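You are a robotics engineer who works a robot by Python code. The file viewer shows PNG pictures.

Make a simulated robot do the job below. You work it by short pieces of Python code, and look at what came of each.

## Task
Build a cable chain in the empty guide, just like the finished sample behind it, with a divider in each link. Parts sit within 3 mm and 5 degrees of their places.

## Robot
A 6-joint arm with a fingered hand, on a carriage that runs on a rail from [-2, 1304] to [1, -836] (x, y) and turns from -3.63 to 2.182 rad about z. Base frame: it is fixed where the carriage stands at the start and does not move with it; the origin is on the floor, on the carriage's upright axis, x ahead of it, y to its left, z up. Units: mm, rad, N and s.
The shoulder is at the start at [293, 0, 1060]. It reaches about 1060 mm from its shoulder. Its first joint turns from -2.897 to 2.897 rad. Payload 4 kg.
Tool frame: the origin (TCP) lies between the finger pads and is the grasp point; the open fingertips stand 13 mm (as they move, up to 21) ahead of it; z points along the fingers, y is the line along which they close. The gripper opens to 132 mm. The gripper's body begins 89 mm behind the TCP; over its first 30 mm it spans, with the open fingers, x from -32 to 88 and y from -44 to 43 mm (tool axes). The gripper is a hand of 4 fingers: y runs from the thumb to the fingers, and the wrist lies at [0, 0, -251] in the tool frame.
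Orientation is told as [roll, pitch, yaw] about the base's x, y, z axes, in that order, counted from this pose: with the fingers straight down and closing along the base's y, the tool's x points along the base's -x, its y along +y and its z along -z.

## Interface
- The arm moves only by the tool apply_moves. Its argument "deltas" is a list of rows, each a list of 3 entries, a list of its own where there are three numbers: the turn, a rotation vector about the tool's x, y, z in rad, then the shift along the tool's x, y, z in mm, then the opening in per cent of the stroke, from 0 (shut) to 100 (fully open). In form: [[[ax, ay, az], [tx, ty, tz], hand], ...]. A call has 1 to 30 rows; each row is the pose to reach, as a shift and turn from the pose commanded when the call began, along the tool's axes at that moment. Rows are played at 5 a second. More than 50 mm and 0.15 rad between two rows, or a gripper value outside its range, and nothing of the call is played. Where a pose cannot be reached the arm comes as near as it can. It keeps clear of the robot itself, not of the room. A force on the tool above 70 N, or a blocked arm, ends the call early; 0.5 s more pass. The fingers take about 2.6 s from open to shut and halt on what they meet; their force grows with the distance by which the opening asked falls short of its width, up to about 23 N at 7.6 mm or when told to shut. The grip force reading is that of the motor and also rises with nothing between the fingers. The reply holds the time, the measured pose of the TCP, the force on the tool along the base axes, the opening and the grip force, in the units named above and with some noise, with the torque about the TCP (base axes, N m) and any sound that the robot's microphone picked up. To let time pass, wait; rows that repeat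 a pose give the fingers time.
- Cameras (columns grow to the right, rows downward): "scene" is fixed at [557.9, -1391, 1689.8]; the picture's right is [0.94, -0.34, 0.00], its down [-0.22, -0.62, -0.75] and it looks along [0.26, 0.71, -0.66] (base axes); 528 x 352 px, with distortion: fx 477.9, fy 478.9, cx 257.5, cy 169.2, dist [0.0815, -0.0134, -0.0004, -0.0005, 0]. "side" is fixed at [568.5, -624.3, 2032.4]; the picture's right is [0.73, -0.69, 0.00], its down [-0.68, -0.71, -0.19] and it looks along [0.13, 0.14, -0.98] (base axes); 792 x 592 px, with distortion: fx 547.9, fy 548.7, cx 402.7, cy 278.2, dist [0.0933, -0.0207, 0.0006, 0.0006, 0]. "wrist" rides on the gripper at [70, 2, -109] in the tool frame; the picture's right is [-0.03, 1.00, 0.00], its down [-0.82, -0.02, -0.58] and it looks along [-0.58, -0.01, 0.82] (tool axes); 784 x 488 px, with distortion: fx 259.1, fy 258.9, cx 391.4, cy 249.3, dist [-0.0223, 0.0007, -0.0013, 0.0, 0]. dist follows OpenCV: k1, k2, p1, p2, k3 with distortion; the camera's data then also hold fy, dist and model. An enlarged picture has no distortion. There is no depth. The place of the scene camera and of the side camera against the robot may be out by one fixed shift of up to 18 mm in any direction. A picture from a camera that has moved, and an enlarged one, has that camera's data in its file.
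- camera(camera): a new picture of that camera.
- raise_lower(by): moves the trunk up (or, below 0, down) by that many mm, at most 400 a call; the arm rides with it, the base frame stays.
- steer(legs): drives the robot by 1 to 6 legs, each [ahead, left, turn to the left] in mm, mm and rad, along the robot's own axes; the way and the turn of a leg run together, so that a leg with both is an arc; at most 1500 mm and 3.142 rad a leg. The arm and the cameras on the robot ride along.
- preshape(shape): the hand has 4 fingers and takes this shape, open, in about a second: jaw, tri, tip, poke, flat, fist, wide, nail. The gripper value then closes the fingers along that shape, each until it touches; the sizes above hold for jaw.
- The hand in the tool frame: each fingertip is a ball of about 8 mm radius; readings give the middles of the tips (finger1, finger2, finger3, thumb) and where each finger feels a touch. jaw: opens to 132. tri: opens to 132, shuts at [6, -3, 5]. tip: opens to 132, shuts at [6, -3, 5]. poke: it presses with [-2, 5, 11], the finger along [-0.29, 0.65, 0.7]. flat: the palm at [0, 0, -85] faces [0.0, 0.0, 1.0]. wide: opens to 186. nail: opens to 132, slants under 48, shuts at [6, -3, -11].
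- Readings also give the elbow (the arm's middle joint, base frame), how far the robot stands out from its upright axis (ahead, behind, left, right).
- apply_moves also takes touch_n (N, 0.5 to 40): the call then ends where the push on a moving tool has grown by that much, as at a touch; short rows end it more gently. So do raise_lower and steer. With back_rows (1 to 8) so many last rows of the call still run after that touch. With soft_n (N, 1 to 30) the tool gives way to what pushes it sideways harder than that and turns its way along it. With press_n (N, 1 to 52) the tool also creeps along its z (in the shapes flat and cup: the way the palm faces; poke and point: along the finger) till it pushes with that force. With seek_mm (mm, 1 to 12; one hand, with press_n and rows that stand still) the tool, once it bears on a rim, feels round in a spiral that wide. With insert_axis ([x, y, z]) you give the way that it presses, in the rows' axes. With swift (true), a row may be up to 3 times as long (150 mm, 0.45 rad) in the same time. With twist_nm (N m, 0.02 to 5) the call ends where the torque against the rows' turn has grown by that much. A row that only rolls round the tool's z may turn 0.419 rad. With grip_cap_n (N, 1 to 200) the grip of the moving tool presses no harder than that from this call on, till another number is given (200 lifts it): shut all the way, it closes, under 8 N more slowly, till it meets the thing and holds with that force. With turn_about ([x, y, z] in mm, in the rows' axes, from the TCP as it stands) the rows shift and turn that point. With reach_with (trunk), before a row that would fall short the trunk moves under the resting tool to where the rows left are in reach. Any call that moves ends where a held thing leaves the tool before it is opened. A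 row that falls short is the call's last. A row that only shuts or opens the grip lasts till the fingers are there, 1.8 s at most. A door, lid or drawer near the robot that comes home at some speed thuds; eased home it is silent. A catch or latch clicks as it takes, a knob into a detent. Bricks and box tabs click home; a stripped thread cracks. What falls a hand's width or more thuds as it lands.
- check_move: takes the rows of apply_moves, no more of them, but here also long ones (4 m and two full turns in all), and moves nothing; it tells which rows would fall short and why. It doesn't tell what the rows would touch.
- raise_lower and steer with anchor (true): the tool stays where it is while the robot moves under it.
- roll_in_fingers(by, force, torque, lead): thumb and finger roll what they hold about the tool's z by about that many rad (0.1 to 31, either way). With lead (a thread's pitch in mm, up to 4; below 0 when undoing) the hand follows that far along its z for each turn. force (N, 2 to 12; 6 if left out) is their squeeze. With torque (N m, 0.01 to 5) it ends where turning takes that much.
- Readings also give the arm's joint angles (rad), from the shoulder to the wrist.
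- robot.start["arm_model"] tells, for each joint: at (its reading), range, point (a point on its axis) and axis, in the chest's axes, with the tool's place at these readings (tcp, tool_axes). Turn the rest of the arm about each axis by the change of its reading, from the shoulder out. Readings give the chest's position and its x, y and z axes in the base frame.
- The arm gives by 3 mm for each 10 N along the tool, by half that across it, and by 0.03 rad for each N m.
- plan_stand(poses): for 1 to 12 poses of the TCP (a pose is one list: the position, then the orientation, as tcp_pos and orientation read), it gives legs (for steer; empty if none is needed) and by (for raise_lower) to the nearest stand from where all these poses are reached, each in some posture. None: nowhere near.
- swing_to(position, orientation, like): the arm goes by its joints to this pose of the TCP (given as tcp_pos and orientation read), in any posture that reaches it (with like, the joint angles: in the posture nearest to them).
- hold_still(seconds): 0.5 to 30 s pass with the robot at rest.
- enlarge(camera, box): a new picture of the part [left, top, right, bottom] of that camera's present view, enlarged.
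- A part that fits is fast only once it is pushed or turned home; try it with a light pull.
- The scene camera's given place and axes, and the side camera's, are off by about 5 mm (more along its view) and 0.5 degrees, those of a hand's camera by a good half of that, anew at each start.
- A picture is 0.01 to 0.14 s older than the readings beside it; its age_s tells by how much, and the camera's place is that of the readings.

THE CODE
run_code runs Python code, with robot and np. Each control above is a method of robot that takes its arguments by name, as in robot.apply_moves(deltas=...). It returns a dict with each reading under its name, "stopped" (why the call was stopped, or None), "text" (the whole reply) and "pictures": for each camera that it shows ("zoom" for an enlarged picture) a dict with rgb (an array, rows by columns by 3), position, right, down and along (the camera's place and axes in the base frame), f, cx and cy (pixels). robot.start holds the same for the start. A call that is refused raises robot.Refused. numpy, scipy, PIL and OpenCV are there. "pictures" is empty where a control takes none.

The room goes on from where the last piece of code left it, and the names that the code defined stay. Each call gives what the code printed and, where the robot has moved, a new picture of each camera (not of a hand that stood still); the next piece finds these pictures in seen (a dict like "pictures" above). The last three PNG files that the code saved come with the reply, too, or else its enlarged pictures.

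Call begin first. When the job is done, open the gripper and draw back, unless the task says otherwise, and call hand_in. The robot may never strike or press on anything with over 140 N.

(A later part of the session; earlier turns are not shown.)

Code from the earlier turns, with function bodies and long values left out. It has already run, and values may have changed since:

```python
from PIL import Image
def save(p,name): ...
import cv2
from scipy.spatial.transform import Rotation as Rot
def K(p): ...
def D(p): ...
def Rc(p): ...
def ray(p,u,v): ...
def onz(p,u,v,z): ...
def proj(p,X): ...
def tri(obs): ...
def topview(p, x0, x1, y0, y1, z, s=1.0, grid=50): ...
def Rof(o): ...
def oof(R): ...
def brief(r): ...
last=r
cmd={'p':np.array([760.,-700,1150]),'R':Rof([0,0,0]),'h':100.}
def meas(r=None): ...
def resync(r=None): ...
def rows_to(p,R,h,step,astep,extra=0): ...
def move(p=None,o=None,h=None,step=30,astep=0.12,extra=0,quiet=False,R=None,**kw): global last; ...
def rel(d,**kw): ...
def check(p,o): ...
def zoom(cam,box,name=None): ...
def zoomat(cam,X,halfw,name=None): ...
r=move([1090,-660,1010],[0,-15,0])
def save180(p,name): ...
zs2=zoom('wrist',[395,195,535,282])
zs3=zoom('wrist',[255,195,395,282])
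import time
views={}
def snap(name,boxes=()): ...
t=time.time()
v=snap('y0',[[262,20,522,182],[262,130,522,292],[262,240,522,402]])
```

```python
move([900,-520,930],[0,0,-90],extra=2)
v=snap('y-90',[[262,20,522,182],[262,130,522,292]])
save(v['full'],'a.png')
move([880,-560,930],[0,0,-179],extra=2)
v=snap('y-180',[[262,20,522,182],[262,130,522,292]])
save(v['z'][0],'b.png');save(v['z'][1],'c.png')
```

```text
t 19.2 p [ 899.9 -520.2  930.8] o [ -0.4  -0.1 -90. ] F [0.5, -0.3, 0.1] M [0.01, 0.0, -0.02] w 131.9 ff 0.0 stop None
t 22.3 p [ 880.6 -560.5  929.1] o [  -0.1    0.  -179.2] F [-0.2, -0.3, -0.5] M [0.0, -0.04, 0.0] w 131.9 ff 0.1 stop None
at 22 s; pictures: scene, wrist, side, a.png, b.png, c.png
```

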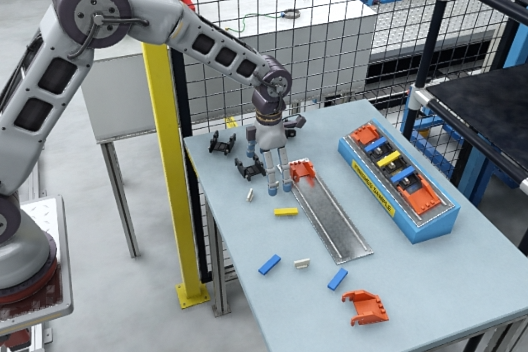

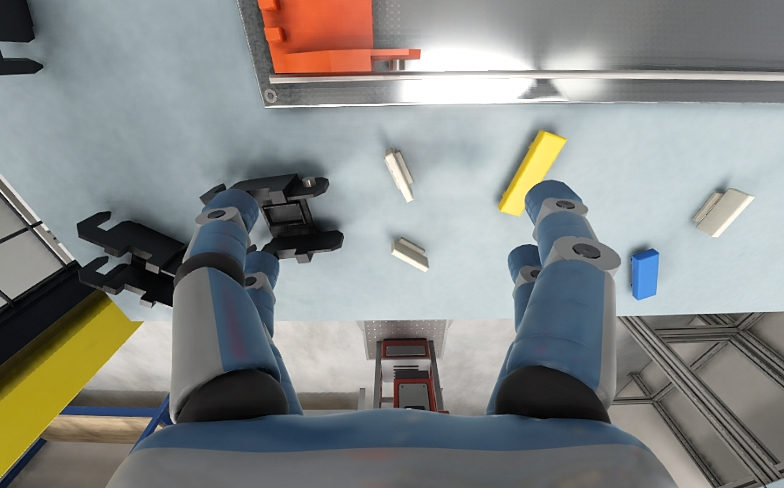

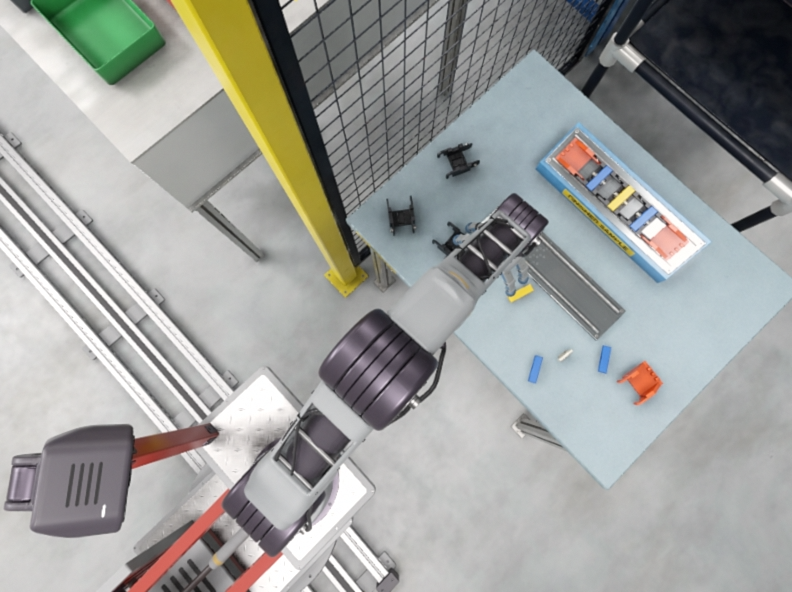

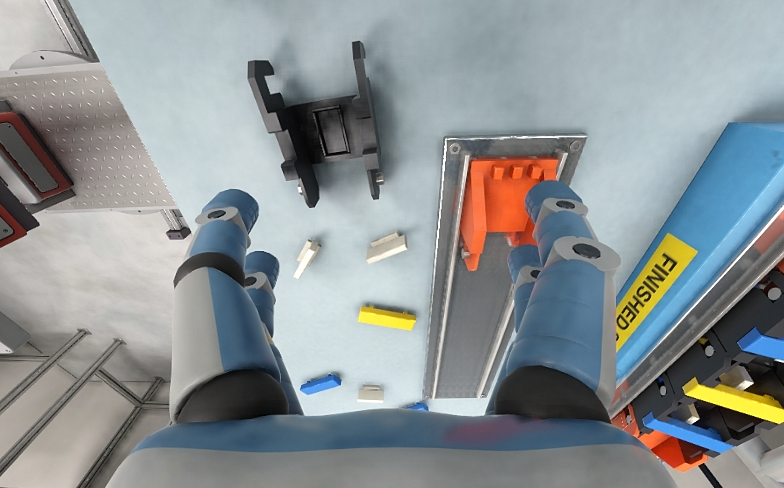

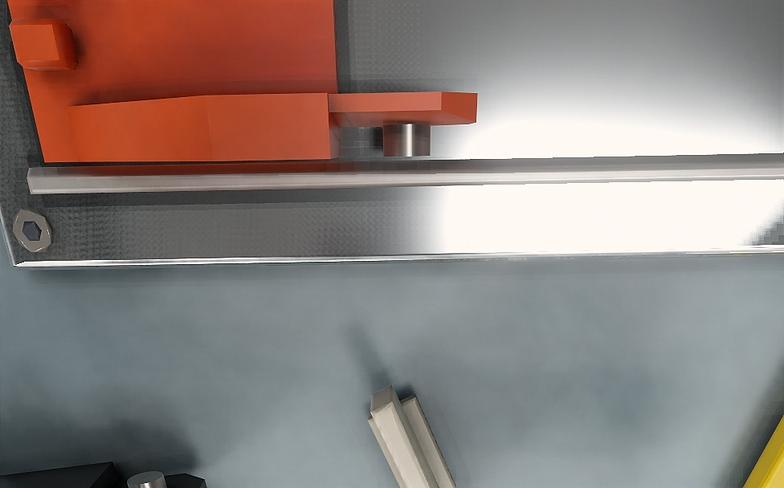

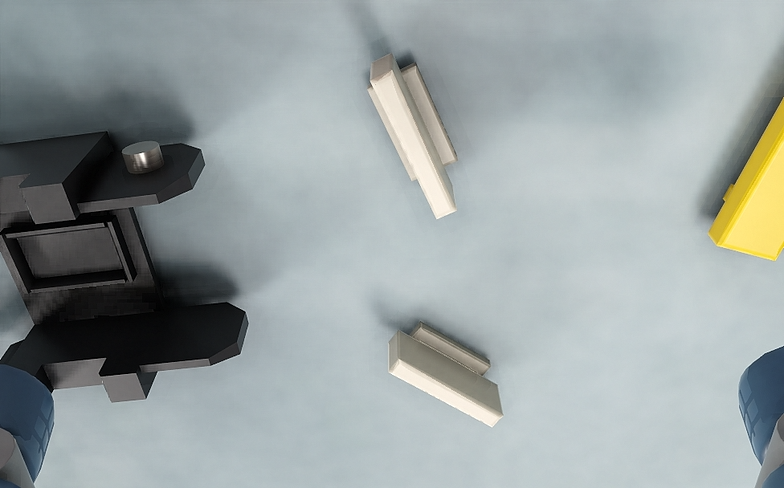

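```python
move([880,-600,930],[0,0,-60],quiet=True); move([880,-600,930],[0,0,70],extra=2)
v=snap('y70',[[262,20,522,182],[262,130,522,292]])
save(v['z'][0],'a.png');save(v['z'][1],'b.png'); save(views['y-90']['z'][1],'c.png')
```

```text
t 30.6 p [ 880.  -600.2  929.1] o [ 0.1 -0.1 70.1] F [-1.0, 0.2, 1.4] M [0.0, 0.03, -0.02] w 131.9 ff 0.1 stop None
at 31 s; pictures: scene, wrist, side, a.png, b.png, c.png
```

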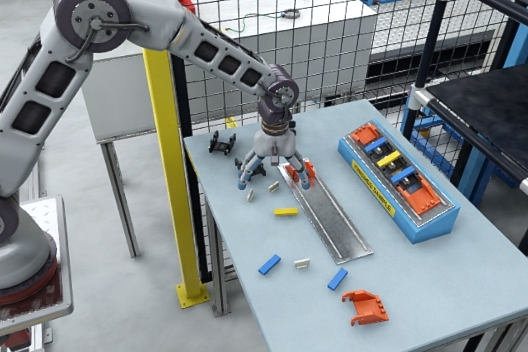

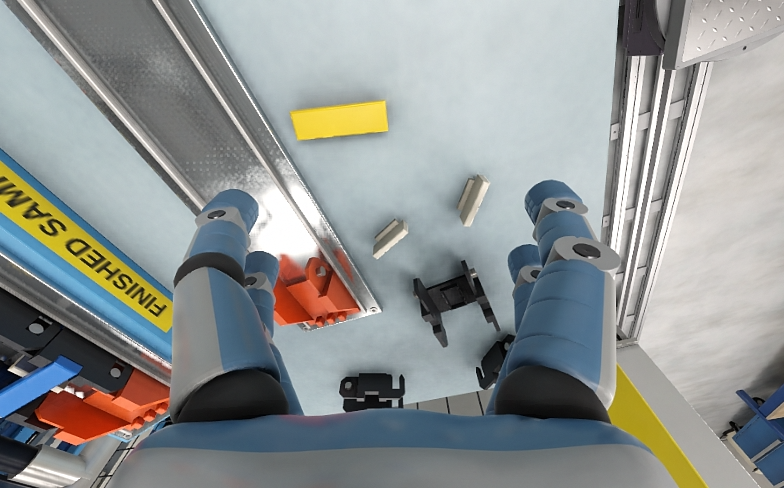

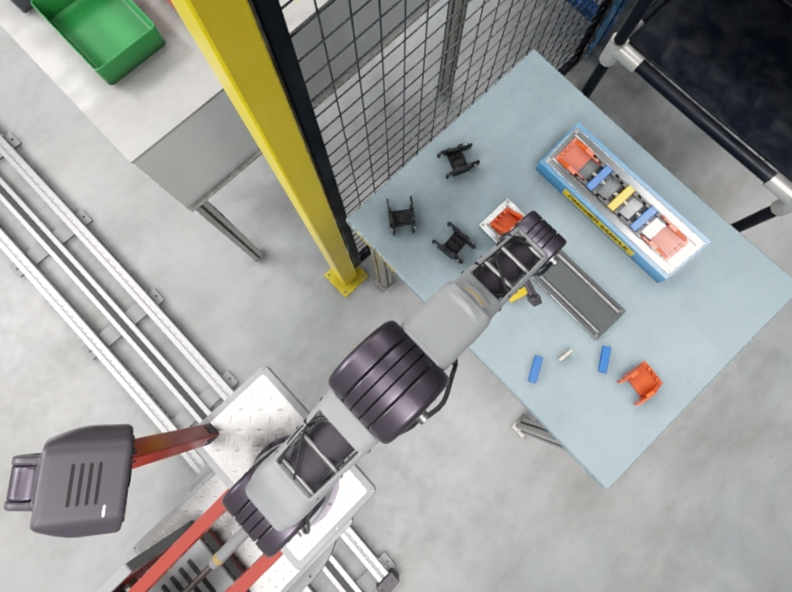

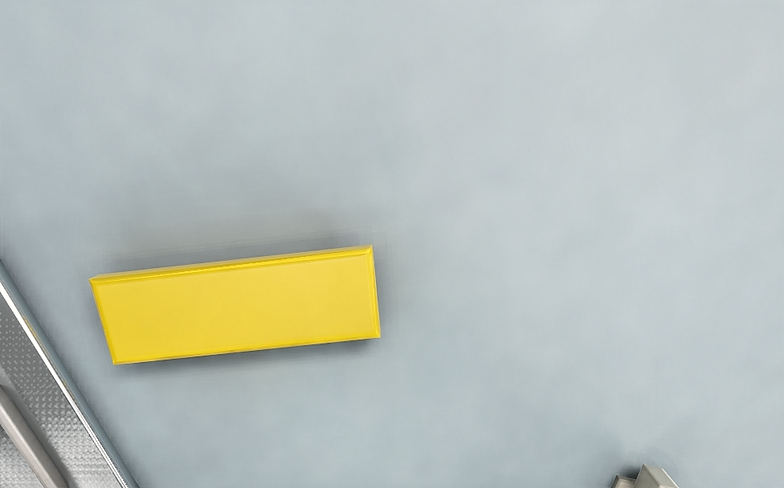

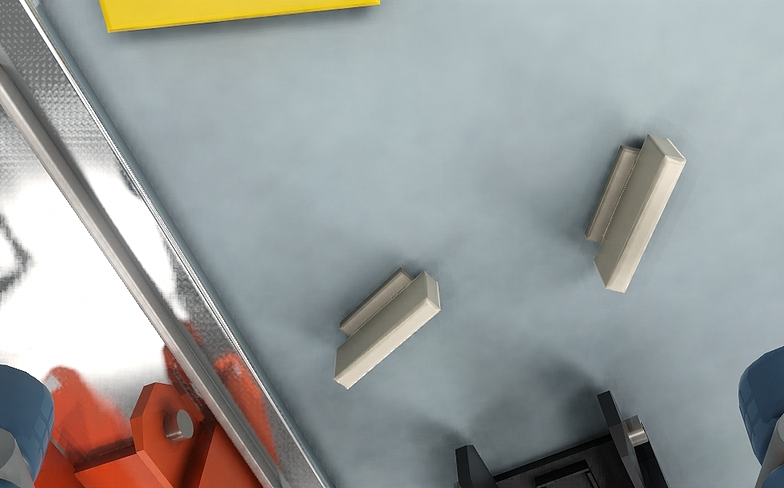

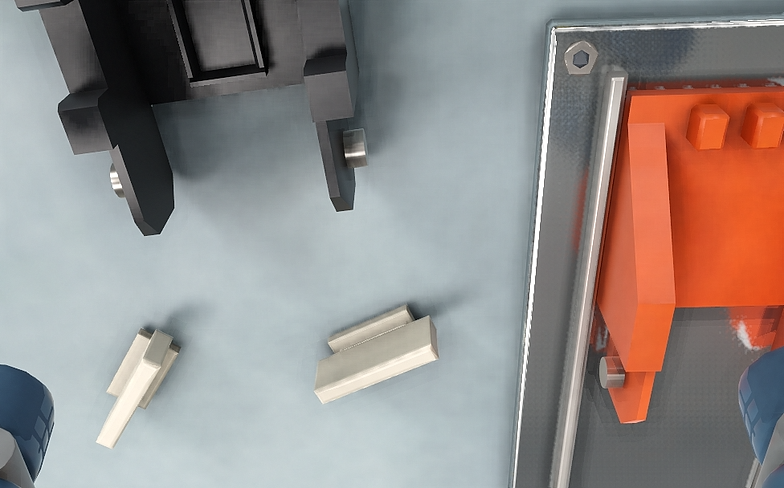

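```python
from scipy.optimize import least_squares
V=lambda n,i: views[n]['z'][i] if i>=0 else views[n]['full']
obs={'S':[(V('y0',1),650,333),(V('y-90',1),581,58),(V('y-180',0),32,230)],
'pin':[(V('y0',1),376,410),(V('y-90',1),605,372),(V('y-180',0),407,156),(V('y70',1),185,424)],
'D1a':[(V('y0',1),321,127),(V('y-90',1),319,397),(V('y-180',1),446,215),(V('y70',1),434,303)],
'D1b':[(V('y0',1),392,256),(V('y-90',1),436,351),(V('y-180',1),380,78),(V('y70',1),341,384)],
'D2a':[(V('y0',0),200,98),(V('y-90',1),103,445),(V('y-180',1),497,421),(V('y70',1),675,159)],
'D2b':[(V('y0',0),372,226),(V('y-90',1),152,361),(V('y-180',1),393,365),(V('y70',1),615,290)]}
def corr(p,x):
    q=dict(p); R=Rc(p); q['position']=np.array(p['position'])+R.T@x[:3]
    R2=Rot.from_rotvec(x[3:6]).as_matrix()@R; q['right'],q['down'],q['along']=R2
    return q
for k,o in obs.items(): print(k,tri(o))
def resid(x):
    out=[]
    for k,o in obs.items():
        oo=[(corr(p,x),u,v) for p,u,v in o]; X,_=tri(oo)
        for p,u,v in oo:
            d=np.linalg.norm(X-p['position'])
            out+=list((proj(p,X)[0]-[u,v])/p['f']*d/0.3)
    return np.r_[out,x[:3]/2.5,x[3:]/0.005]
s=least_squares(resid,np.zeros(6),x_scale=[1,1,1,.003,.003,.003]); CAL=s.x; print(CAL[:3],np.degrees(CAL[3:]),np.std(s.fun[:-6])*0.3)
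for k,o in obs.items(): print(k,tri([(corr(p,CAL),u,v) for p,u,v in o]))
```

```text
S (array([ 939.45, -493.47,  871.28]), array([1.3 , 1.19, 1.2 ]))
pin (array([ 950.97, -564.01,  885.29]), array([1.29, 1.51, 1.99, 0.97]))
D1a (array([ 880.24, -572.66,  882.07]), array([1.4 , 1.36, 1.9 , 0.84]))
D1b (array([ 909.72, -558.92,  882.34]), array([1.25, 1.54, 2.16, 0.93]))
D2a (array([ 821.49, -587.7 ,  881.98]), array([1.32, 1.18, 1.48, 0.56]))
D2b (array([ 839.88, -560.69,  881.78]), array([1.37, 1.29, 1.7 , 0.56]))
[ 0.3  -4.92 -3.72] [ 0.38 -0.01  0.03] 0.3245821670264785
S (array([ 942.46, -489.87,  861.6 ]), array([0.09, 0.05, 0.1 ]))
pin (array([ 954.33, -564.11,  877.85]), array([0.41, 0.66, 0.5 , 0.61]))
D1a (array([ 879.52, -573.35,  874.17]), array([0.24, 0.45, 0.34, 0.24]))
D1b (array([ 910.73, -558.79,  874.48]), array([0.51, 0.61, 0.5 , 0.47]))
D2a (array([ 817.5 , -589.23,  874.42]), array([0.34, 0.31, 0.31, 0.41]))
D2b (array([ 836.84, -560.74,  874.04]), array([0.4 , 0.53, 0.34, 0.38]))
at 31 s; pictures: none, as the robot has not moved
```

```python
def snapat(name,X,halfw=100):
    r=robot.camera(camera='wrist'); p=r['pictures']['wrist']
    zs=[]
    for x in np.atleast_2d(X):
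        u,v=proj(corr(p,CAL),x)[0]; H,W=p['rgb'].shape[:2]; hh=halfw*H/W
        u=min(max(u,halfw),W-halfw); v=min(max(v,hh),H-hh)
        zs.append(zoom('wrist',[u-halfw,v-hh,u+halfw,v+hh]))
    views[name]={'full':p,'z':zs,'tcp':meas(),'cmd':(cmd['p'].copy(),cmd['R'].copy())}
    return views[name]
move([880,-560,1080],[0,0,-80],extra=2)
v=snapat('high',[885,-545,870],80); save(v['z'][0],'a.png')
move([850,-560,950],[0,-25,-10],extra=2)
v=snapat('tilt1',[885,-545,870],130); save(v['z'][0],'b.png')
move([880,-560,950],[25,0,-90],extra=2)
v=snapat('tilt2',[885,-545,870],130); save(v['z'][0],'c.png')
```

```text
t 35.6 p [ 880.6 -562.3 1079.6] o [ -0.1   0.  -80.2] F [-0.1, -0.4, -1.2] M [-0.03, -0.01, -0.02] w 131.9 ff 0.1 stop None
t 38.3 p [ 847.3 -560.2  950.3] o [  0.  -24.8  -9.9] F [-0.3, 0.3, 0.8] M [0.03, -0.03, -0.03] w 131.9 ff 0.1 stop None
t 41.3 p [ 880.5 -558.3  950.2] o [ 25.    0.2 -90.2] F [0.1, 0.6, 0.2] M [0.0, 0.04, 0.0] w 131.9 ff 0.0 stop None
at 41 s; pictures: scene, wrist, side, a.png, b.png, c.png
```

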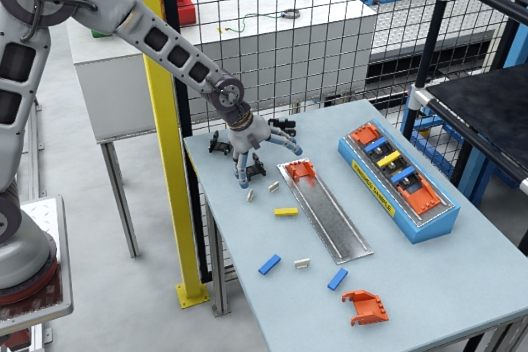

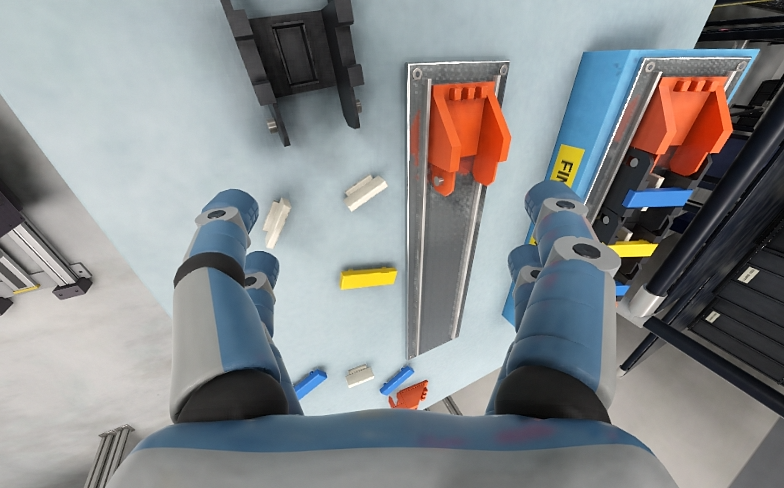

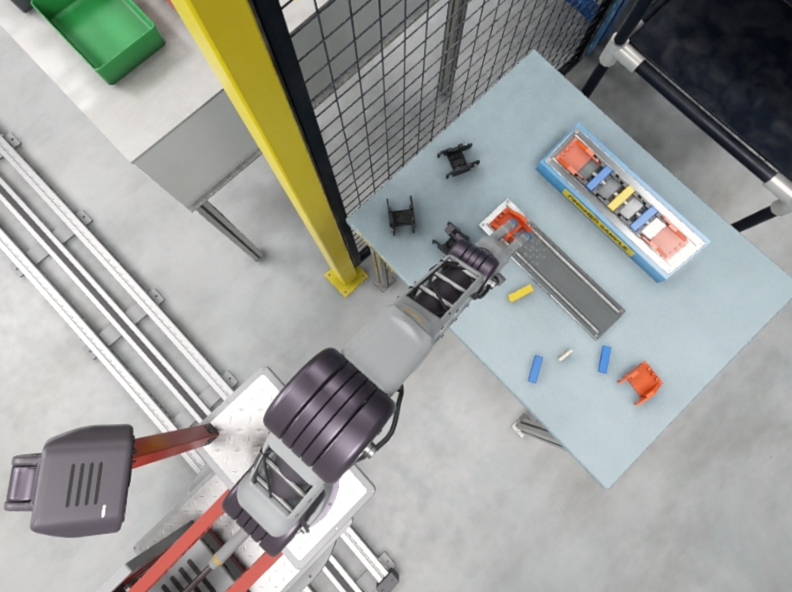

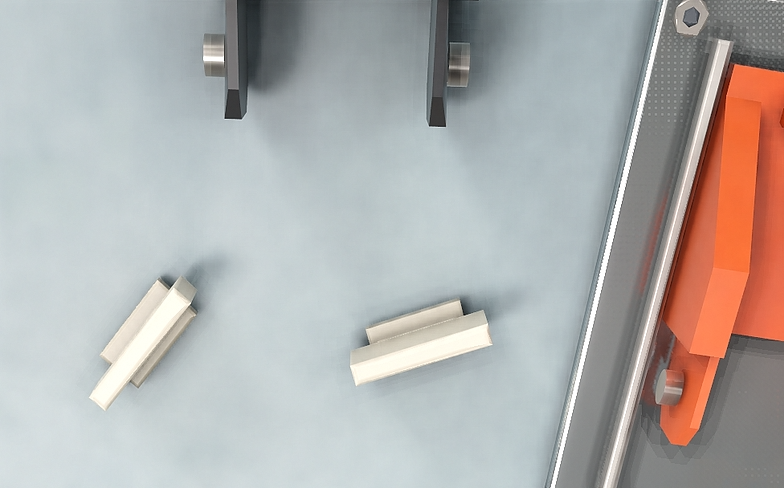

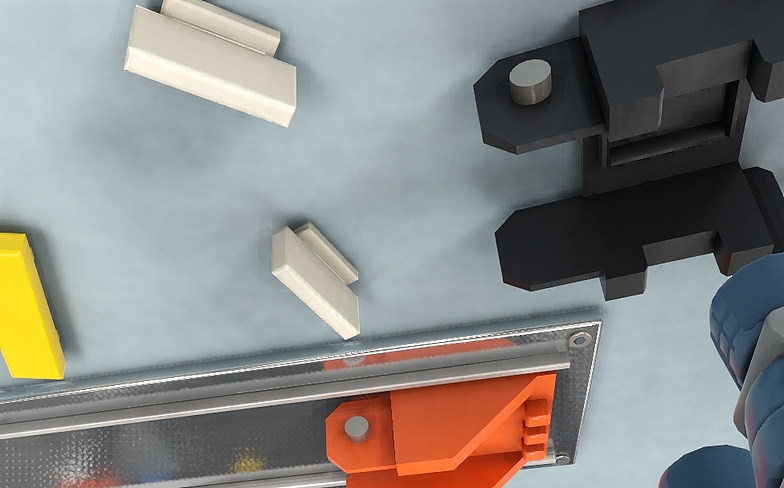

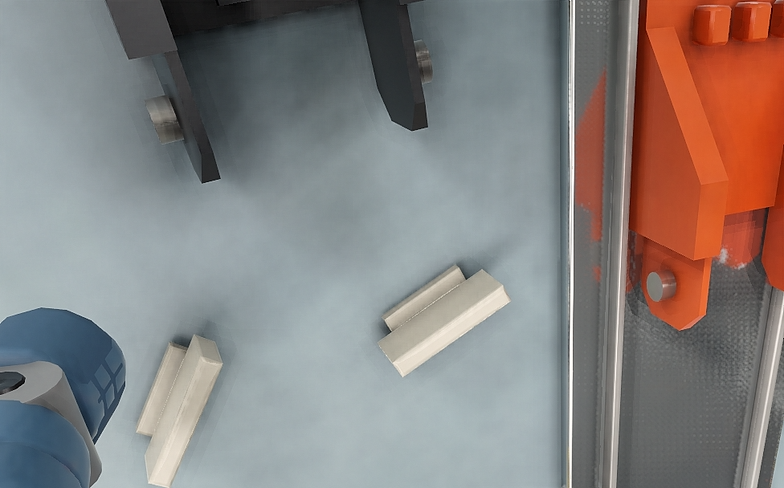

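```python
obs['S']+=[(V('high',0),691,17),(V('tilt1',0),580,340)]
obs['pin']+=[(V('high',0),661,386),(V('tilt1',0),356,427),(V('tilt2',0),655,286)]
obs['D1a']+=[(V('high',0),355,375),(V('tilt1',0),279,270),(V('tilt2',0),399,370)]
obs['D1b']+=[(V('high',0),490,334),(V('tilt1',0),353,336),(V('tilt2',0),505,294)]
obs['D2a']+=[(V('high',0),97,404),(V('tilt1',0),127,57),(V('tilt2',0),159,485)]
obs['D2b']+=[(V('high',0),181,295),(V('tilt1',0),292,118),(V('tilt2',0),212,359)]
obs['pinB']=[(V('y0',0),635,227),(V('y-90',1),113,181),(V('high',0),204,55),(V('tilt1',0),530,73),(V('y70',1),644,430)]
s=least_squares(resid,np.zeros(6),x_scale=[1,1,1,.003,.003,.003]); CAL=s.x; print(CAL[:3],np.degrees(CAL[3:]),np.std(s.fun[:-6])*0.3)
for k,o in obs.items(): print(k,tri([(corr(p,CAL),u,v) for p,u,v in o]))
```

```text
[ 1.45 -1.69 -6.18] [-0.01  0.31  0.11] 0.4403625992274109
S (array([ 942.43, -490.1 ,  865.75]), array([0.73, 0.29, 0.24, 0.18, 0.59]))
pin (array([ 954.02, -564.21,  881.38]), array([0.24, 1.02, 0.62, 0.64, 0.5 , 0.77, 0.73]))
D1a (array([ 879.69, -573.36,  878.16]), array([0.32, 0.88, 0.37, 0.29, 0.67, 0.74, 0.79]))
D1b (array([ 910.56, -558.92,  878.11]), array([0.26, 1.02, 0.46, 0.38, 0.31, 0.54, 1.21]))
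D2a (array([ 817.66, -589.2 ,  878.14]), array([0.38, 0.61, 0.37, 0.29, 0.32, 0.35, 0.96]))
D2b (array([ 837.03, -560.76,  877.95]), array([0.32, 0.82, 0.29, 0.03, 0.03, 0.68, 0.75]))
pinB (array([ 838.56, -511.68,  876.22]), array([0.42, 0.47, 0.29, 0.2 , 0.24]))
at 41 s; pictures: none, as the robot has not moved
```

```python
move([850,-720,950],[0,0,-90],quiet=True)
r=move(h=0,extra=1); print(r['text'])
vclosed=snap('closed',[[311,200,471,300]]); save(vclosed['z'][0],'a.png')
move([850,-720,890],extra=1)
r=move([850,-720,860],step=2,touch_n=2); print(r['text'])
r=robot.hold_still(seconds=0.5); brief(r)
rel([0,0,20],step=10)
```

```text
t 48.3 p [ 848.2 -720.3  950. ] o [  0.2   0.1 -89.9] F [-0.7, 0.5, 0.3] M [0.02, -0.01, -0.02] w 0.0 ff 23.1 stop None
clock: 48.3
tcp_pos: [848.2, -720.3, 950.0]
orientation: [0.003, 0.001, -1.569]
contact_force: [-0.7, 0.5, 0.3]
mean force: [-0.02, -0.07, -0.03]
moment: [0.02, -0.01, -0.02]
grip_width: 0.0
finger_force: 23.1
shape: jaw
fingertips: [[17.9, 4.3, 5.4], [-18.1, 4.6, 5.4], [-18.0, -4.9, 4.9], [18.2, -5.9, 3.7]]
joint angles: [0.209, 0.524, 0.0, 1.728, 0.003, 0.888, -0.206]
elbow: [536.2, -656.3, 1405.9]
joints allow a turn about the tool's z of: [3.142, -2.793]
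trunk travel left (down, up): [-375.0, 253.0]
robot x, y, heading: [2.0, -610.4, 0.007]
stands out: [901.0, 300.0, 2145.0, 457.0]
chest position: [295.0, -607.6, 1060.0]
chest axes: [[1.0, 0.0073, 0.0], [-0.0073, 1.0, 0.0], [0.0, 0.0, 1.0]]
t 49.3 p [ 846.3 -719.8  889.7] o [  0.2   0.1 -89.9] F [-0.4, 0.0, -0.7] M [-0.01, -0.04, 0.02] w 0.0 ff 22.8 stop None
STOP: stopped in row 10: the force on the tool changed by as much as was asked; the commanded pose now lies on the row's line, as far along as the tool got
t 51.9 p [ 850.8 -720.2  874.1] o [  0.2   0.1 -89.9] F [-0.8, 0.9, -0.4] M [-0.02, -0.01, 0.0] w 0.0 ff 23.2 stop stopped in row 10: the force on the tool changed by as much as was asked; the commanded pose now lies on the row's line, as far along as the tool got
clock: 51.9
tcp_pos: [850.8, -720.2, 874.1]
orientation: [0.003, 0.001, -1.569]
contact_force: [-0.8, 0.9, -0.4]
moment: [-0.02, -0.01, 0.0]
grip_width: 0.0
finger_force: 23.2
shape: jaw
fingertips: [[18.1, 3.3, 3.9], [-18.1, 4.6, 5.4], [-18.0, -4.9, 4.9], [17.7, -5.6, 4.9]]
joint angles: [0.209, 0.637, 0.0, 1.768, 0.003, 0.735, -0.206]
elbow: [573.7, -666.4, 1377.7]
joints allow a turn about the tool's z of: [3.142, -2.793]
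trunk travel left (down, up): [-375.0, 253.0]
robot x, y, heading: [2.0, -610.4, 0.007]
stands out: [905.0, 300.0, 2145.0, 457.0]
chest position: [295.0, -607.6, 1060.0]
chest axes: [[1.0, 0.0073, 0.0], [-0.0073, 1.0, 0.0], [0.0, 0.0, 1.0]]
stopped in row 10: the force on the tool changed by as much as was asked; the commanded pose now lies on the row's line, as far along as the tool got
t 52.4 p [ 850.8 -720.3  874.1] o [  0.2   0.1 -89.9] F [-0.8, 0.3, -0.7] M [0.03, -0.05, 0.03] w 0.0 ff 22.3 stop None
t 53.1 p [ 851.2 -719.5  893.2] o [  0.3   0.1 -89.9] F [-0.2, 0.5, 0.1] M [-0.02, -0.03, -0.02] w 0.0 ff 23.1 stop None
at 53 s; pictures: scene, wrist, side, a.png
```

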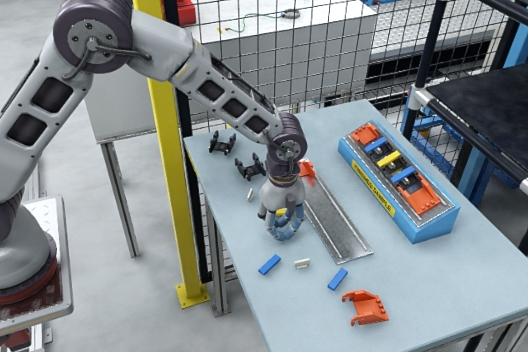

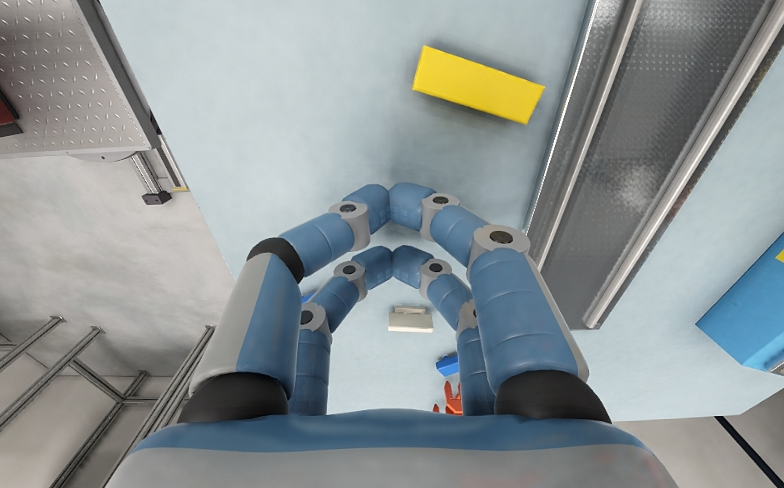

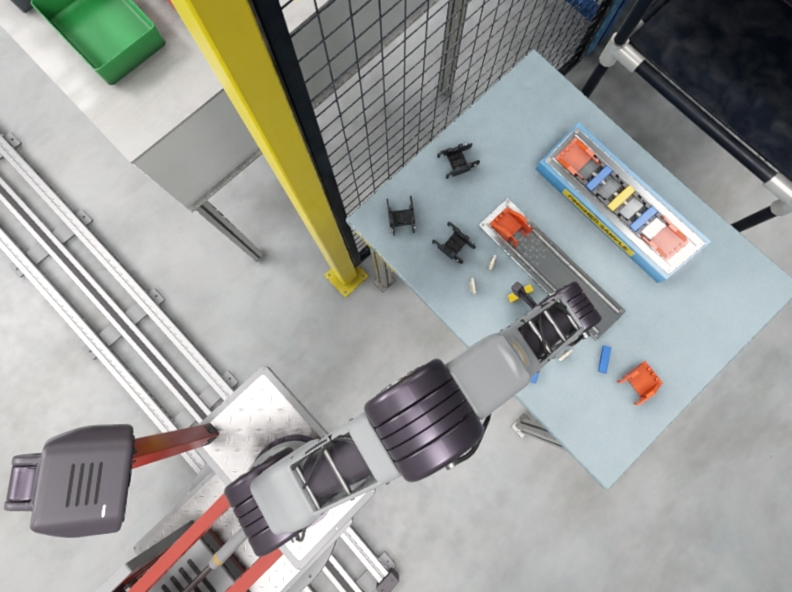

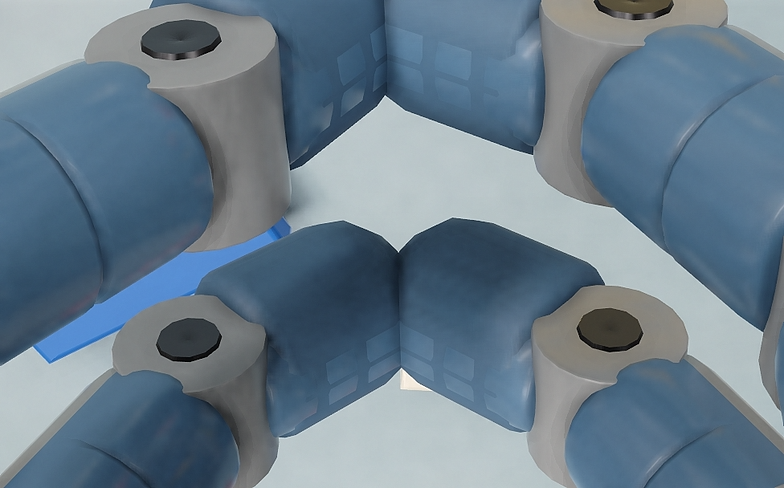

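```python
ZT=860.8
def C(p): return corr(p,CAL)
rel([0,0,50],quiet=True); move(h=100,quiet=True)
move([925,-480,950],[0,12,0],quiet=True); move([905,-480,925],[0,15,0],step=10,extra=2)
v=snapat('Btop',[862,-480,875],110); save180(v['z'][0],'a.png')
move([840,-480,930],[0,-30,0],quiet=True); move([840,-480,905],[0,-35,0],step=10,extra=2)
v=snapat('Bside',[862,-480,875],110); save180(v['z'][0],'b.png')
```

```text
t 59.7 p [ 904.2 -480.2  924.8] o [-0.3 14.9  0. ] F [-0.1, -0.2, -0.4] M [-0.03, 0.0, 0.0] w 132.1 ff 0.1 stop None
t 62.9 p [ 842.  -480.7  905.4] o [ -0.3 -34.8   0.1] F [-0.9, -0.4, 0.1] M [0.03, -0.01, 0.03] w 132.1 ff 0.0 stop None
at 63 s; pictures: scene, wrist, side, a.png, b.png
```

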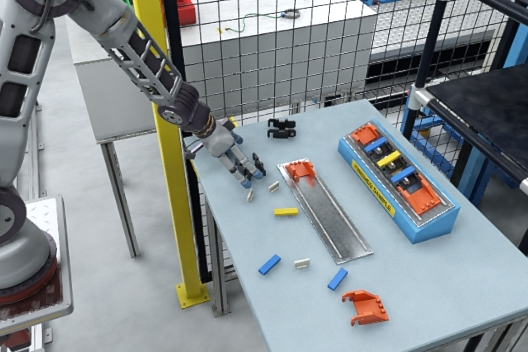

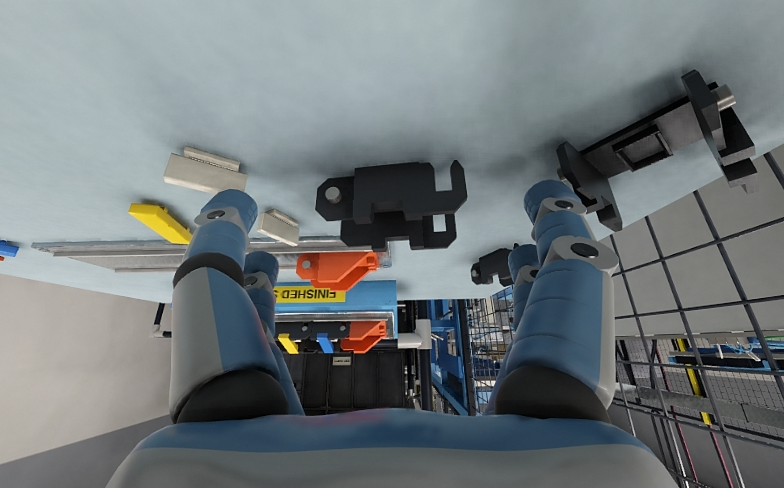

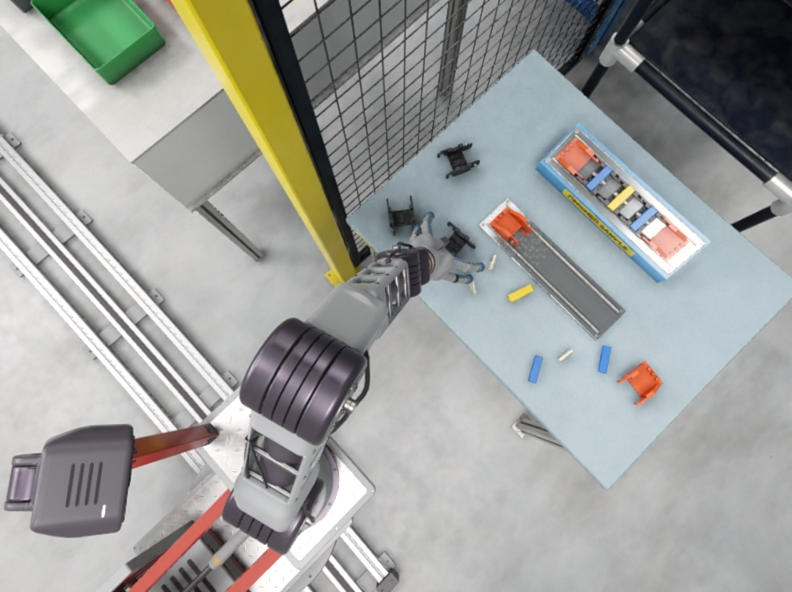

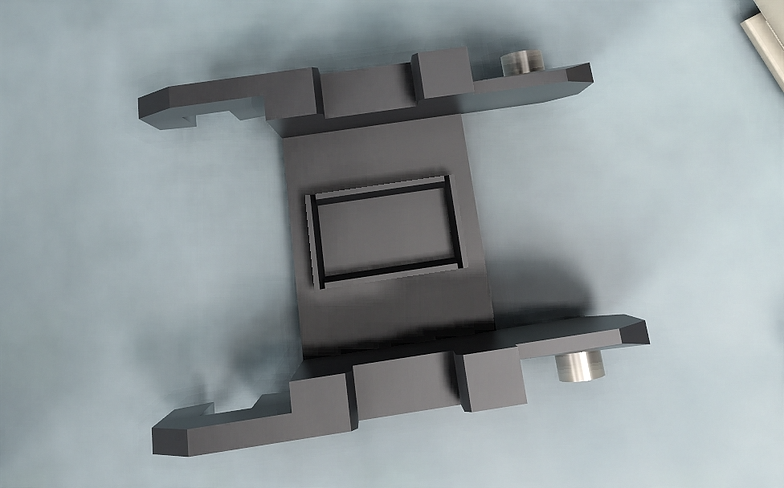

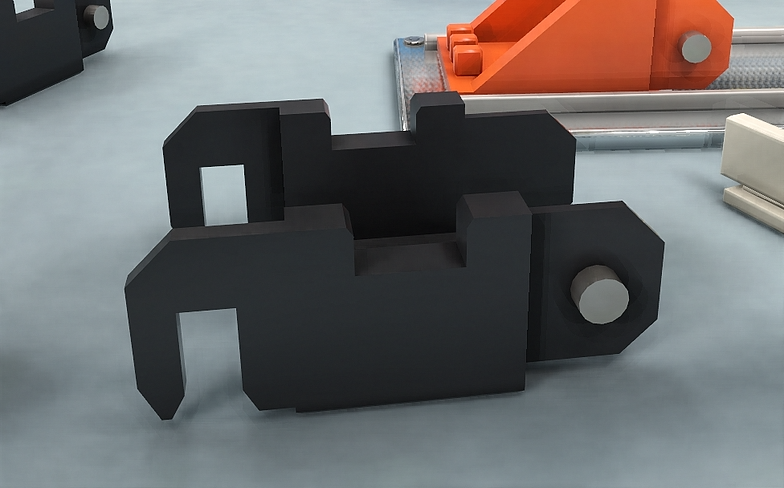

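```python
f=lambda u,v:(783-u,487-v)
Bt=C(V('Btop',0));Bs=C(V('Bside',0))
pts={'n_forktop':((189,456),(172,240)),'n_notchL':((351,430),(345,222)),'n_notchR':((472,412),(474,217)),'n_blkR_o':((527,403),(531,213)),'n_blkR_i':((519,347),(519,191)),
'n_forkend':((154,454),(125,290)),'n_tabend':((649,343),(664,242)),'n_pin':((583,380),(604,301)),'f_blkR_i':((473,90),(463,104)),'f_blkR_o':((467,47),(458,92)),'f_forktop_o':((168,87),(197,105)),'f_notchL_o':((311,67),(322,99)),'n_notchbotL':((358,417),(355,276)),'n_notchbotR':((463,404),(467,267))}
P={}
for k,(a,b) in pts.items():
    P[k],e=tri([(Bt,*f(*a)),(Bs,*f(*b))]); print(k,P[k],e)
u=(P['n_blkR_o']-P['n_forktop'])+(P['f_blkR_o']-P['f_forktop_o']);u[2]=0;u/=np.linalg.norm(u); vv=np.cross([0,0,1],u)
O=((P['n_notchL']+P['n_notchR'])/2+ (P['f_blkR_o']-P['n_blkR_o'])/2);O[2]=ZT
Rl=np.array([u,vv,[0,0,1]]); print('O',O,'ang',np.degrees(np.arctan2(u[1],u[0])))
for k in P: print(k,Rl@(P[k]-O))
def onplane(p,u_,v_,X0,n):
    o,d=ray(p,u_,v_); return o+d*((X0-o)@n)/(d@n)
print('side profile')
for a in [(177,313),(236,308),(180,400),(243,388),(172,419),(162,419),(138,388),(260,410),(297,408),(297,412),(525,390),(353,239),(467,236)]:
    print(a,Rl@(onplane(Bs,*f(*a),P['n_blkR_o'],vv)-O))
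print('socket')
for zz in (4,7):
  for a in [(305,195),(450,174),(468,266),(320,289),(318,206),(445,187),(456,256),(325,276),(282,138),(463,114)]:
    print(zz,a,Rl@(onz(Bt,*f(*a),ZT+zz)-O))
```

```text
n_forktop [ 832.05 -447.91  892.43] [0.18 0.18]
n_notchL [ 834.94 -472.45  893.25] [0.02 0.02]
n_notchR [ 836.77 -491.27  892.74] [0.04 0.04]
n_blkR_o [ 837.76 -499.88  892.73] [0. 0.]
n_blkR_i [ 845.64 -499.3   892.57] [0.04 0.04]
n_forkend [ 831.09 -440.91  885.06] [0.07 0.07]
n_tabend [ 844.71 -522.64  883.59] [0.11 0.11]
n_pin [ 838.6  -512.17  876.86] [0.04 0.04]
f_blkR_i [ 886.26 -494.5   892.24] [0.13 0.13]
f_blkR_o [ 893.86 -494.07  892.08] [0.29 0.29]
f_forktop_o [ 888.06 -441.63  892.26] [0.31 0.31]
f_notchL_o [ 890.98 -466.34  892.06] [0.22 0.22]
n_notchbotL [ 835.22 -473.55  884.15] [0.13 0.13]
n_notchbotR [ 836.67 -490.53  884.47] [0.08 0.08]
O [ 863.91 -478.95  860.8 ] ang -83.7082262079928
n_forktop [-34.35 -28.26  31.63]
n_notchL [ -9.64 -28.08  32.45]
n_notchR [  9.27 -28.32  31.94]
n_blkR_o [ 17.94 -28.28  31.93]
n_blkR_i [ 18.22 -20.39  31.77]
n_forkend [-41.41 -28.44  24.26]
n_tabend [ 41.32 -23.87  22.79]
n_pin [ 30.24 -28.79  16.06]
f_blkR_i [17.91 20.52 31.44]
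f_blkR_o [18.31 28.12 31.28]
f_forktop_o [-34.45  28.1   31.46]
f_notchL_o [-9.57 28.29 31.26]
n_notchbotL [ -8.51 -27.92  23.35]
n_notchbotR [  8.52 -28.34  23.67]
side profile
(177, 313) [-34.48 -28.28  19.68]
(236, 308) [-26.   -28.28  19.73]
(180, 400) [-35.31 -28.28   4.52]
(243, 388) [-25.84 -28.28   5.64]
(172, 419) [-36.78 -28.28   1.2 ]
(162, 419) [-38.25 -28.28   1.37]
(138, 388) [-41.21 -28.28   7.34]
(260, 410) [-23.52 -28.28   1.33]
(297, 408) [-17.86 -28.28   1.05]
(297, 412) [-17.89 -28.28   0.31]
(525, 390) [ 18.43 -28.28   0.38]
(353, 239) [ -8.58 -28.28  29.72]
(467, 236) [  8.33 -28.28  28.86]
socket
4 (305, 195) [-14.79   8.59   4.  ]
4 (450, 174) [14.05  8.67  4.  ]
4 (468, 266) [14.77 -8.51  4.  ]
4 (320, 289) [-13.75  -8.7    4.  ]
4 (318, 206) [-12.49   6.21   4.  ]
4 (445, 187) [12.68  6.37  4.  ]
4 (456, 256) [12.78 -6.44  4.  ]
4 (325, 276) [-12.56  -6.56   4.  ]
4 (282, 138) [-18.2   20.03   4.  ]
4 (463, 114) [18.52 19.85  4.  ]
7 (305, 195) [-14.6    8.43   7.  ]
7 (450, 174) [13.78  8.51  7.  ]
7 (468, 266) [14.48 -8.4   7.  ]
7 (320, 289) [-13.58  -8.59   7.  ]
7 (318, 206) [-12.34   6.09   7.  ]
7 (445, 187) [12.43  6.25  7.  ]
7 (456, 256) [12.52 -6.36  7.  ]
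7 (325, 276) [-12.4   -6.48   7.  ]
7 (282, 138) [-17.96  19.68   7.  ]
7 (463, 114) [18.18 19.5   7.  ]
at 63 s; pictures: none, as the robot has not moved
```

```python
move([840,-480,960],quiet=True); move([900,-560,960],[0,0,-45],quiet=True)
move([982.5,-620,950],[0,0,-90],quiet=True); move([982.5,-630,925],step=8,extra=2)
v=snapat('G1',[[982.5,-560,875],[982.5,-680,865]],100); save(v['z'][0],'a.png');save(v['z'][1],'b.png')
move([982.5,-850,925],step=30,quiet=True);move([982.5,-860,925],step=5,extra=2)
v=snapat('G2',[[982.5,-810,865]],100); save(v['z'][0],'c.png')
```

```text
t 69.2 p [ 983.7 -629.5  923.5] o [ -0.3   0.  -89.9] F [-0.1, 0.0, 0.6] M [0.02, 0.0, 0.01] w 132.1 ff 0.1 stop None
t 72.1 p [ 981.9 -859.8  924.6] o [ -0.3   0.  -89.8] F [0.1, -1.3, 0.0] M [0.04, 0.02, -0.01] w 132.1 ff 0.0 stop None
at 72 s; pictures: scene, wrist, side, a.png, b.png, c.png
```

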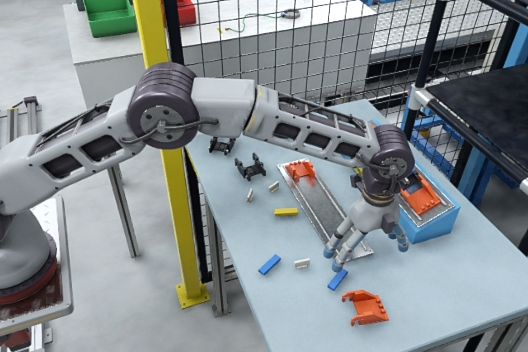

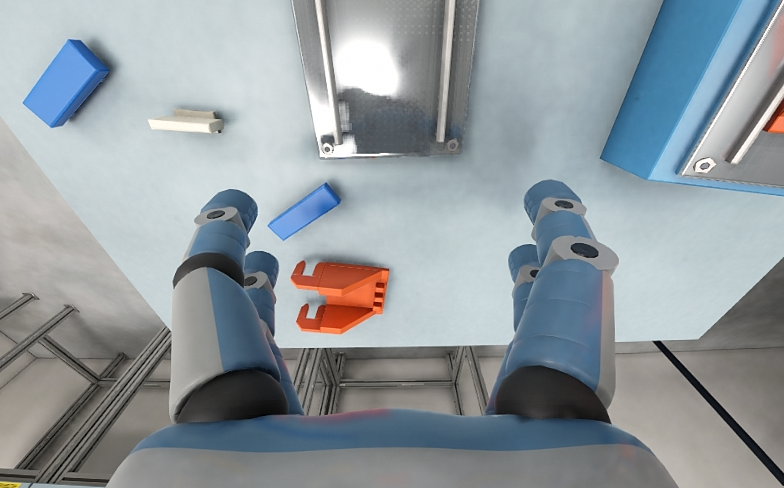

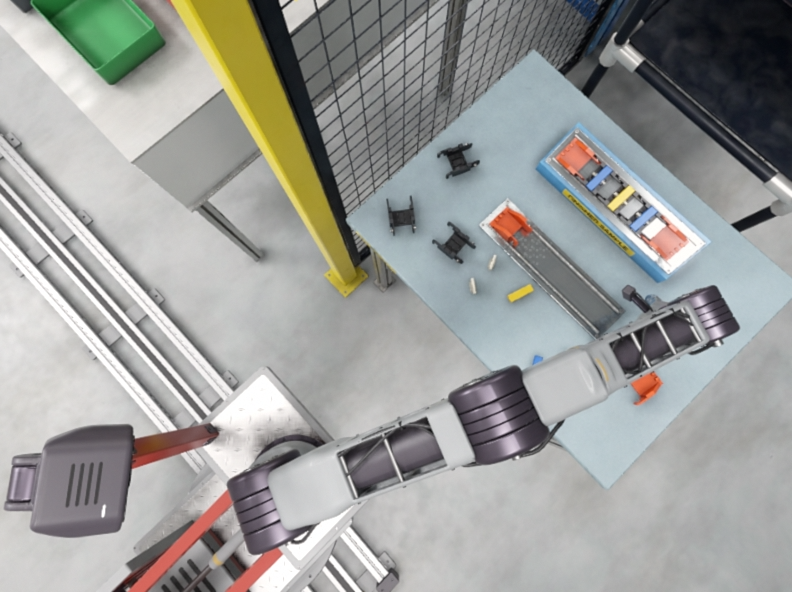

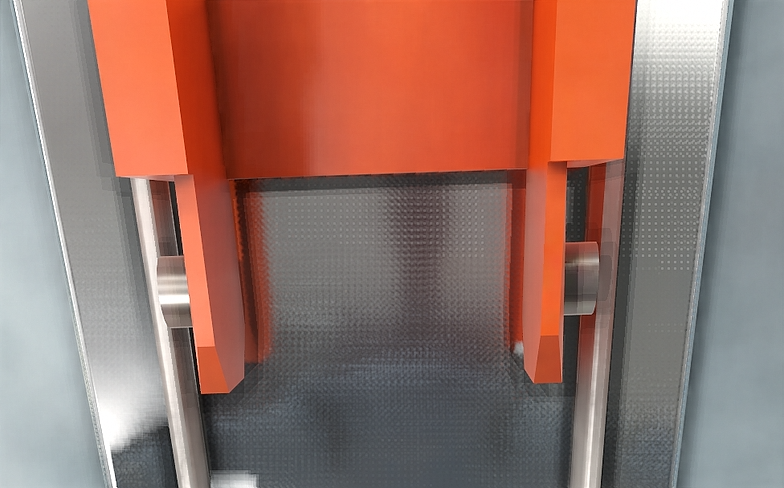

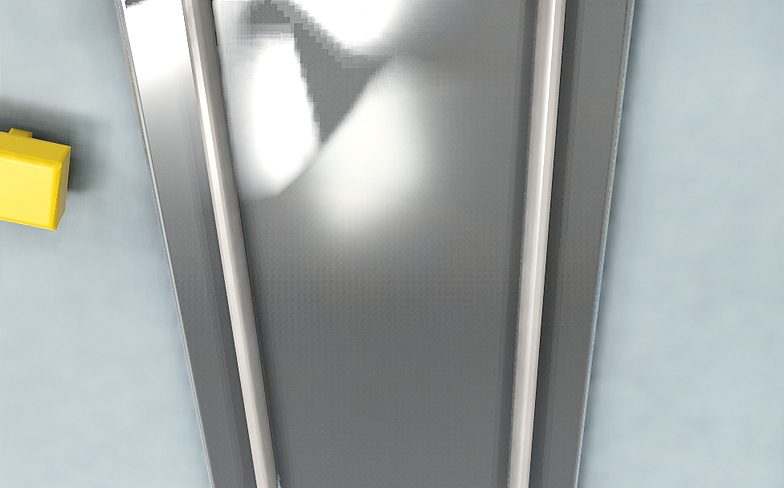

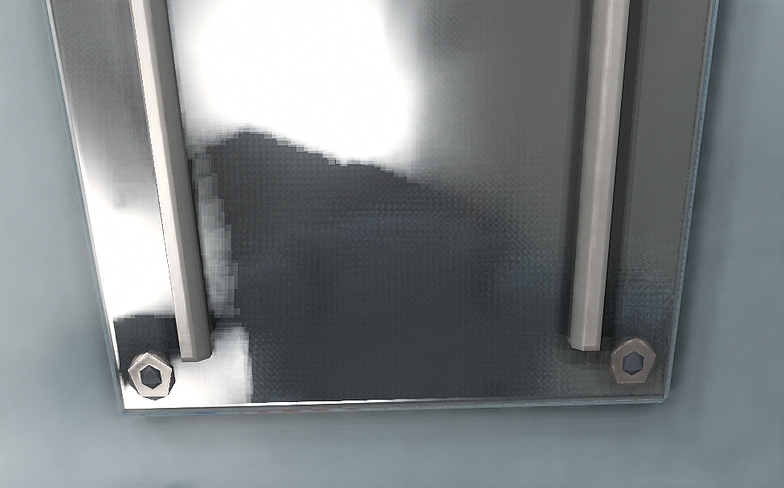

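```python
g=C(V('G1',0))
for a in [(116,177),(188,174),(550,162),(624,159)]: print('top',onz(g,*a,865.3+31))
for a in [(158,292),(190,291),(565,278),(599,278)]: print('pin',onz(g,*a,881.2))
g=C(V('G2',0))
for a in [(150,376),(633,362)]: print('screw',onz(g,*a,865.7))
for a in [(193,361),(590,350),(146,0),(617,0)]: print('rail',onz(g,*a,870))
g=C(V('G1',1))
for a in [(197,0),(554,0),(264,487),(522,487)]: print('rail',onz(g,*a,870))
def poly(pts,close=True):
    pts=np.array(pts,float); n=len(pts)
    return [(pts[i],pts[(i+1)%n]) for i in range(n if close else n-1)]
H=31.3
def link_model():
    E=[]
    for s in (1,-1):
        prof=[(18,0),(18,H),(9.5,H),(8.4,H-2.5),(8.4,H-8),(-8.4,H-8),(-8.4,H-2.5),(-9.5,H),(-34.4,H),(-41.3,24.2),(-41.3,7),(-38.2,1),(-36.8,1),(-34.5,6),(-34.5,19.6),(-25.9,19.6),(-25.9,6),(-23.5,1),(-18,1),(-18,0)]
        E+=poly([(a,s*28.2,b) for a,b in prof])
        E+=poly([(18,s*28.2,H),(18,s*20.3,H),(9.5,s*20.3,H),(9.5,s*28.2,H)])
        E+=poly([(-9.5,s*28.2,H),(-9.5,s*20.3,H),(-18,s*20.3,H),(-18,s*24.2,H),(-34.4,s*24.2,H),(-41.3,s*24.2,24.2),(-41.3,s*28.2,24.2)],False)
        E+=poly([(18,s*23.8,28.5),(35,s*23.8,28.5),(41.3,s*23.8,22.6),(41.3,s*20.3,22.6),(35,s*20.3,28.5),(18,s*20.3,28.5)],False)
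        E+=poly([(30.2+4*np.cos(t),s*28.6,15.6+4*np.sin(t)) for t in np.linspace(0,2*np.pi,12,endpoint=False)])
    E+=poly([(-14.3,-8.5,6.5),(14.3,-8.5,6.5),(14.3,8.5,6.5),(-14.3,8.5,6.5)])
    return E
LINK=link_model()
def pose(x,y,z,ang): 
    T=np.eye(4);T[:3,:3]=Rot.from_euler('z',ang,degrees=True).as_matrix();T[:3,3]=[x,y,z];return T
def overlay(p,items,name=None,flip=False,gamma=1.0):
    im=np.ascontiguousarray((255*(p['rgb']/255.)**gamma).astype(np.uint8))
    for it in items:
        E,T=it[:2]; col=it[2] if len(it)>2 else (0,255,0)
        for a,b in E:
            q=proj(p,[T[:3,:3]@a+T[:3,3],T[:3,:3]@b+T[:3,3]])
            if np.abs(q).max()<5000: cv2.line(im,tuple(np.round(q[0]*16).astype(int)),tuple(np.round(q[1]*16).astype(int)),col,1,cv2.LINE_AA,4)
    if flip: im=im[::-1,::-1]
    if name: Image.fromarray(im).save(name)
    return im
TB=pose(863.9,-478.95,ZT,-83.7)
overlay(Bt,[(LINK,TB)],'a.png'); overlay(C(V('y-90',0)),[(LINK,TB)],'b.png'); overlay(C(V('y-180',1)),[(LINK,TB)],'c.png');
```

```text
top [ 951.94 -551.79  896.3 ]
top [ 960.21 -551.72  896.3 ]
top [1001.33 -551.63  896.3 ]
top [1009.63 -551.56  896.3 ]
pin [ 951.27 -563.86  881.2 ]
pin [ 955.57 -563.85  881.2 ]
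pin [1005.49 -563.54  881.2 ]
pin [1009.98 -563.65  881.2 ]
screw [ 941.74 -828.11  865.7 ]
screw [1021.6  -827.62  865.7 ]
rail [ 950.16 -824.89  870.  ]
rail [1013.67 -824.61  870.  ]
rail [ 950.46 -778.84  870.  ]
rail [1013.39 -780.39  870.  ]
rail [ 950.31 -623.57  870.  ]
rail [1012.27 -624.73  870.  ]
rail [ 949.82 -750.31  870.  ]
rail [1013.26 -750.92  870.  ]
at 72 s; pictures: a.png, b.png, c.png
```

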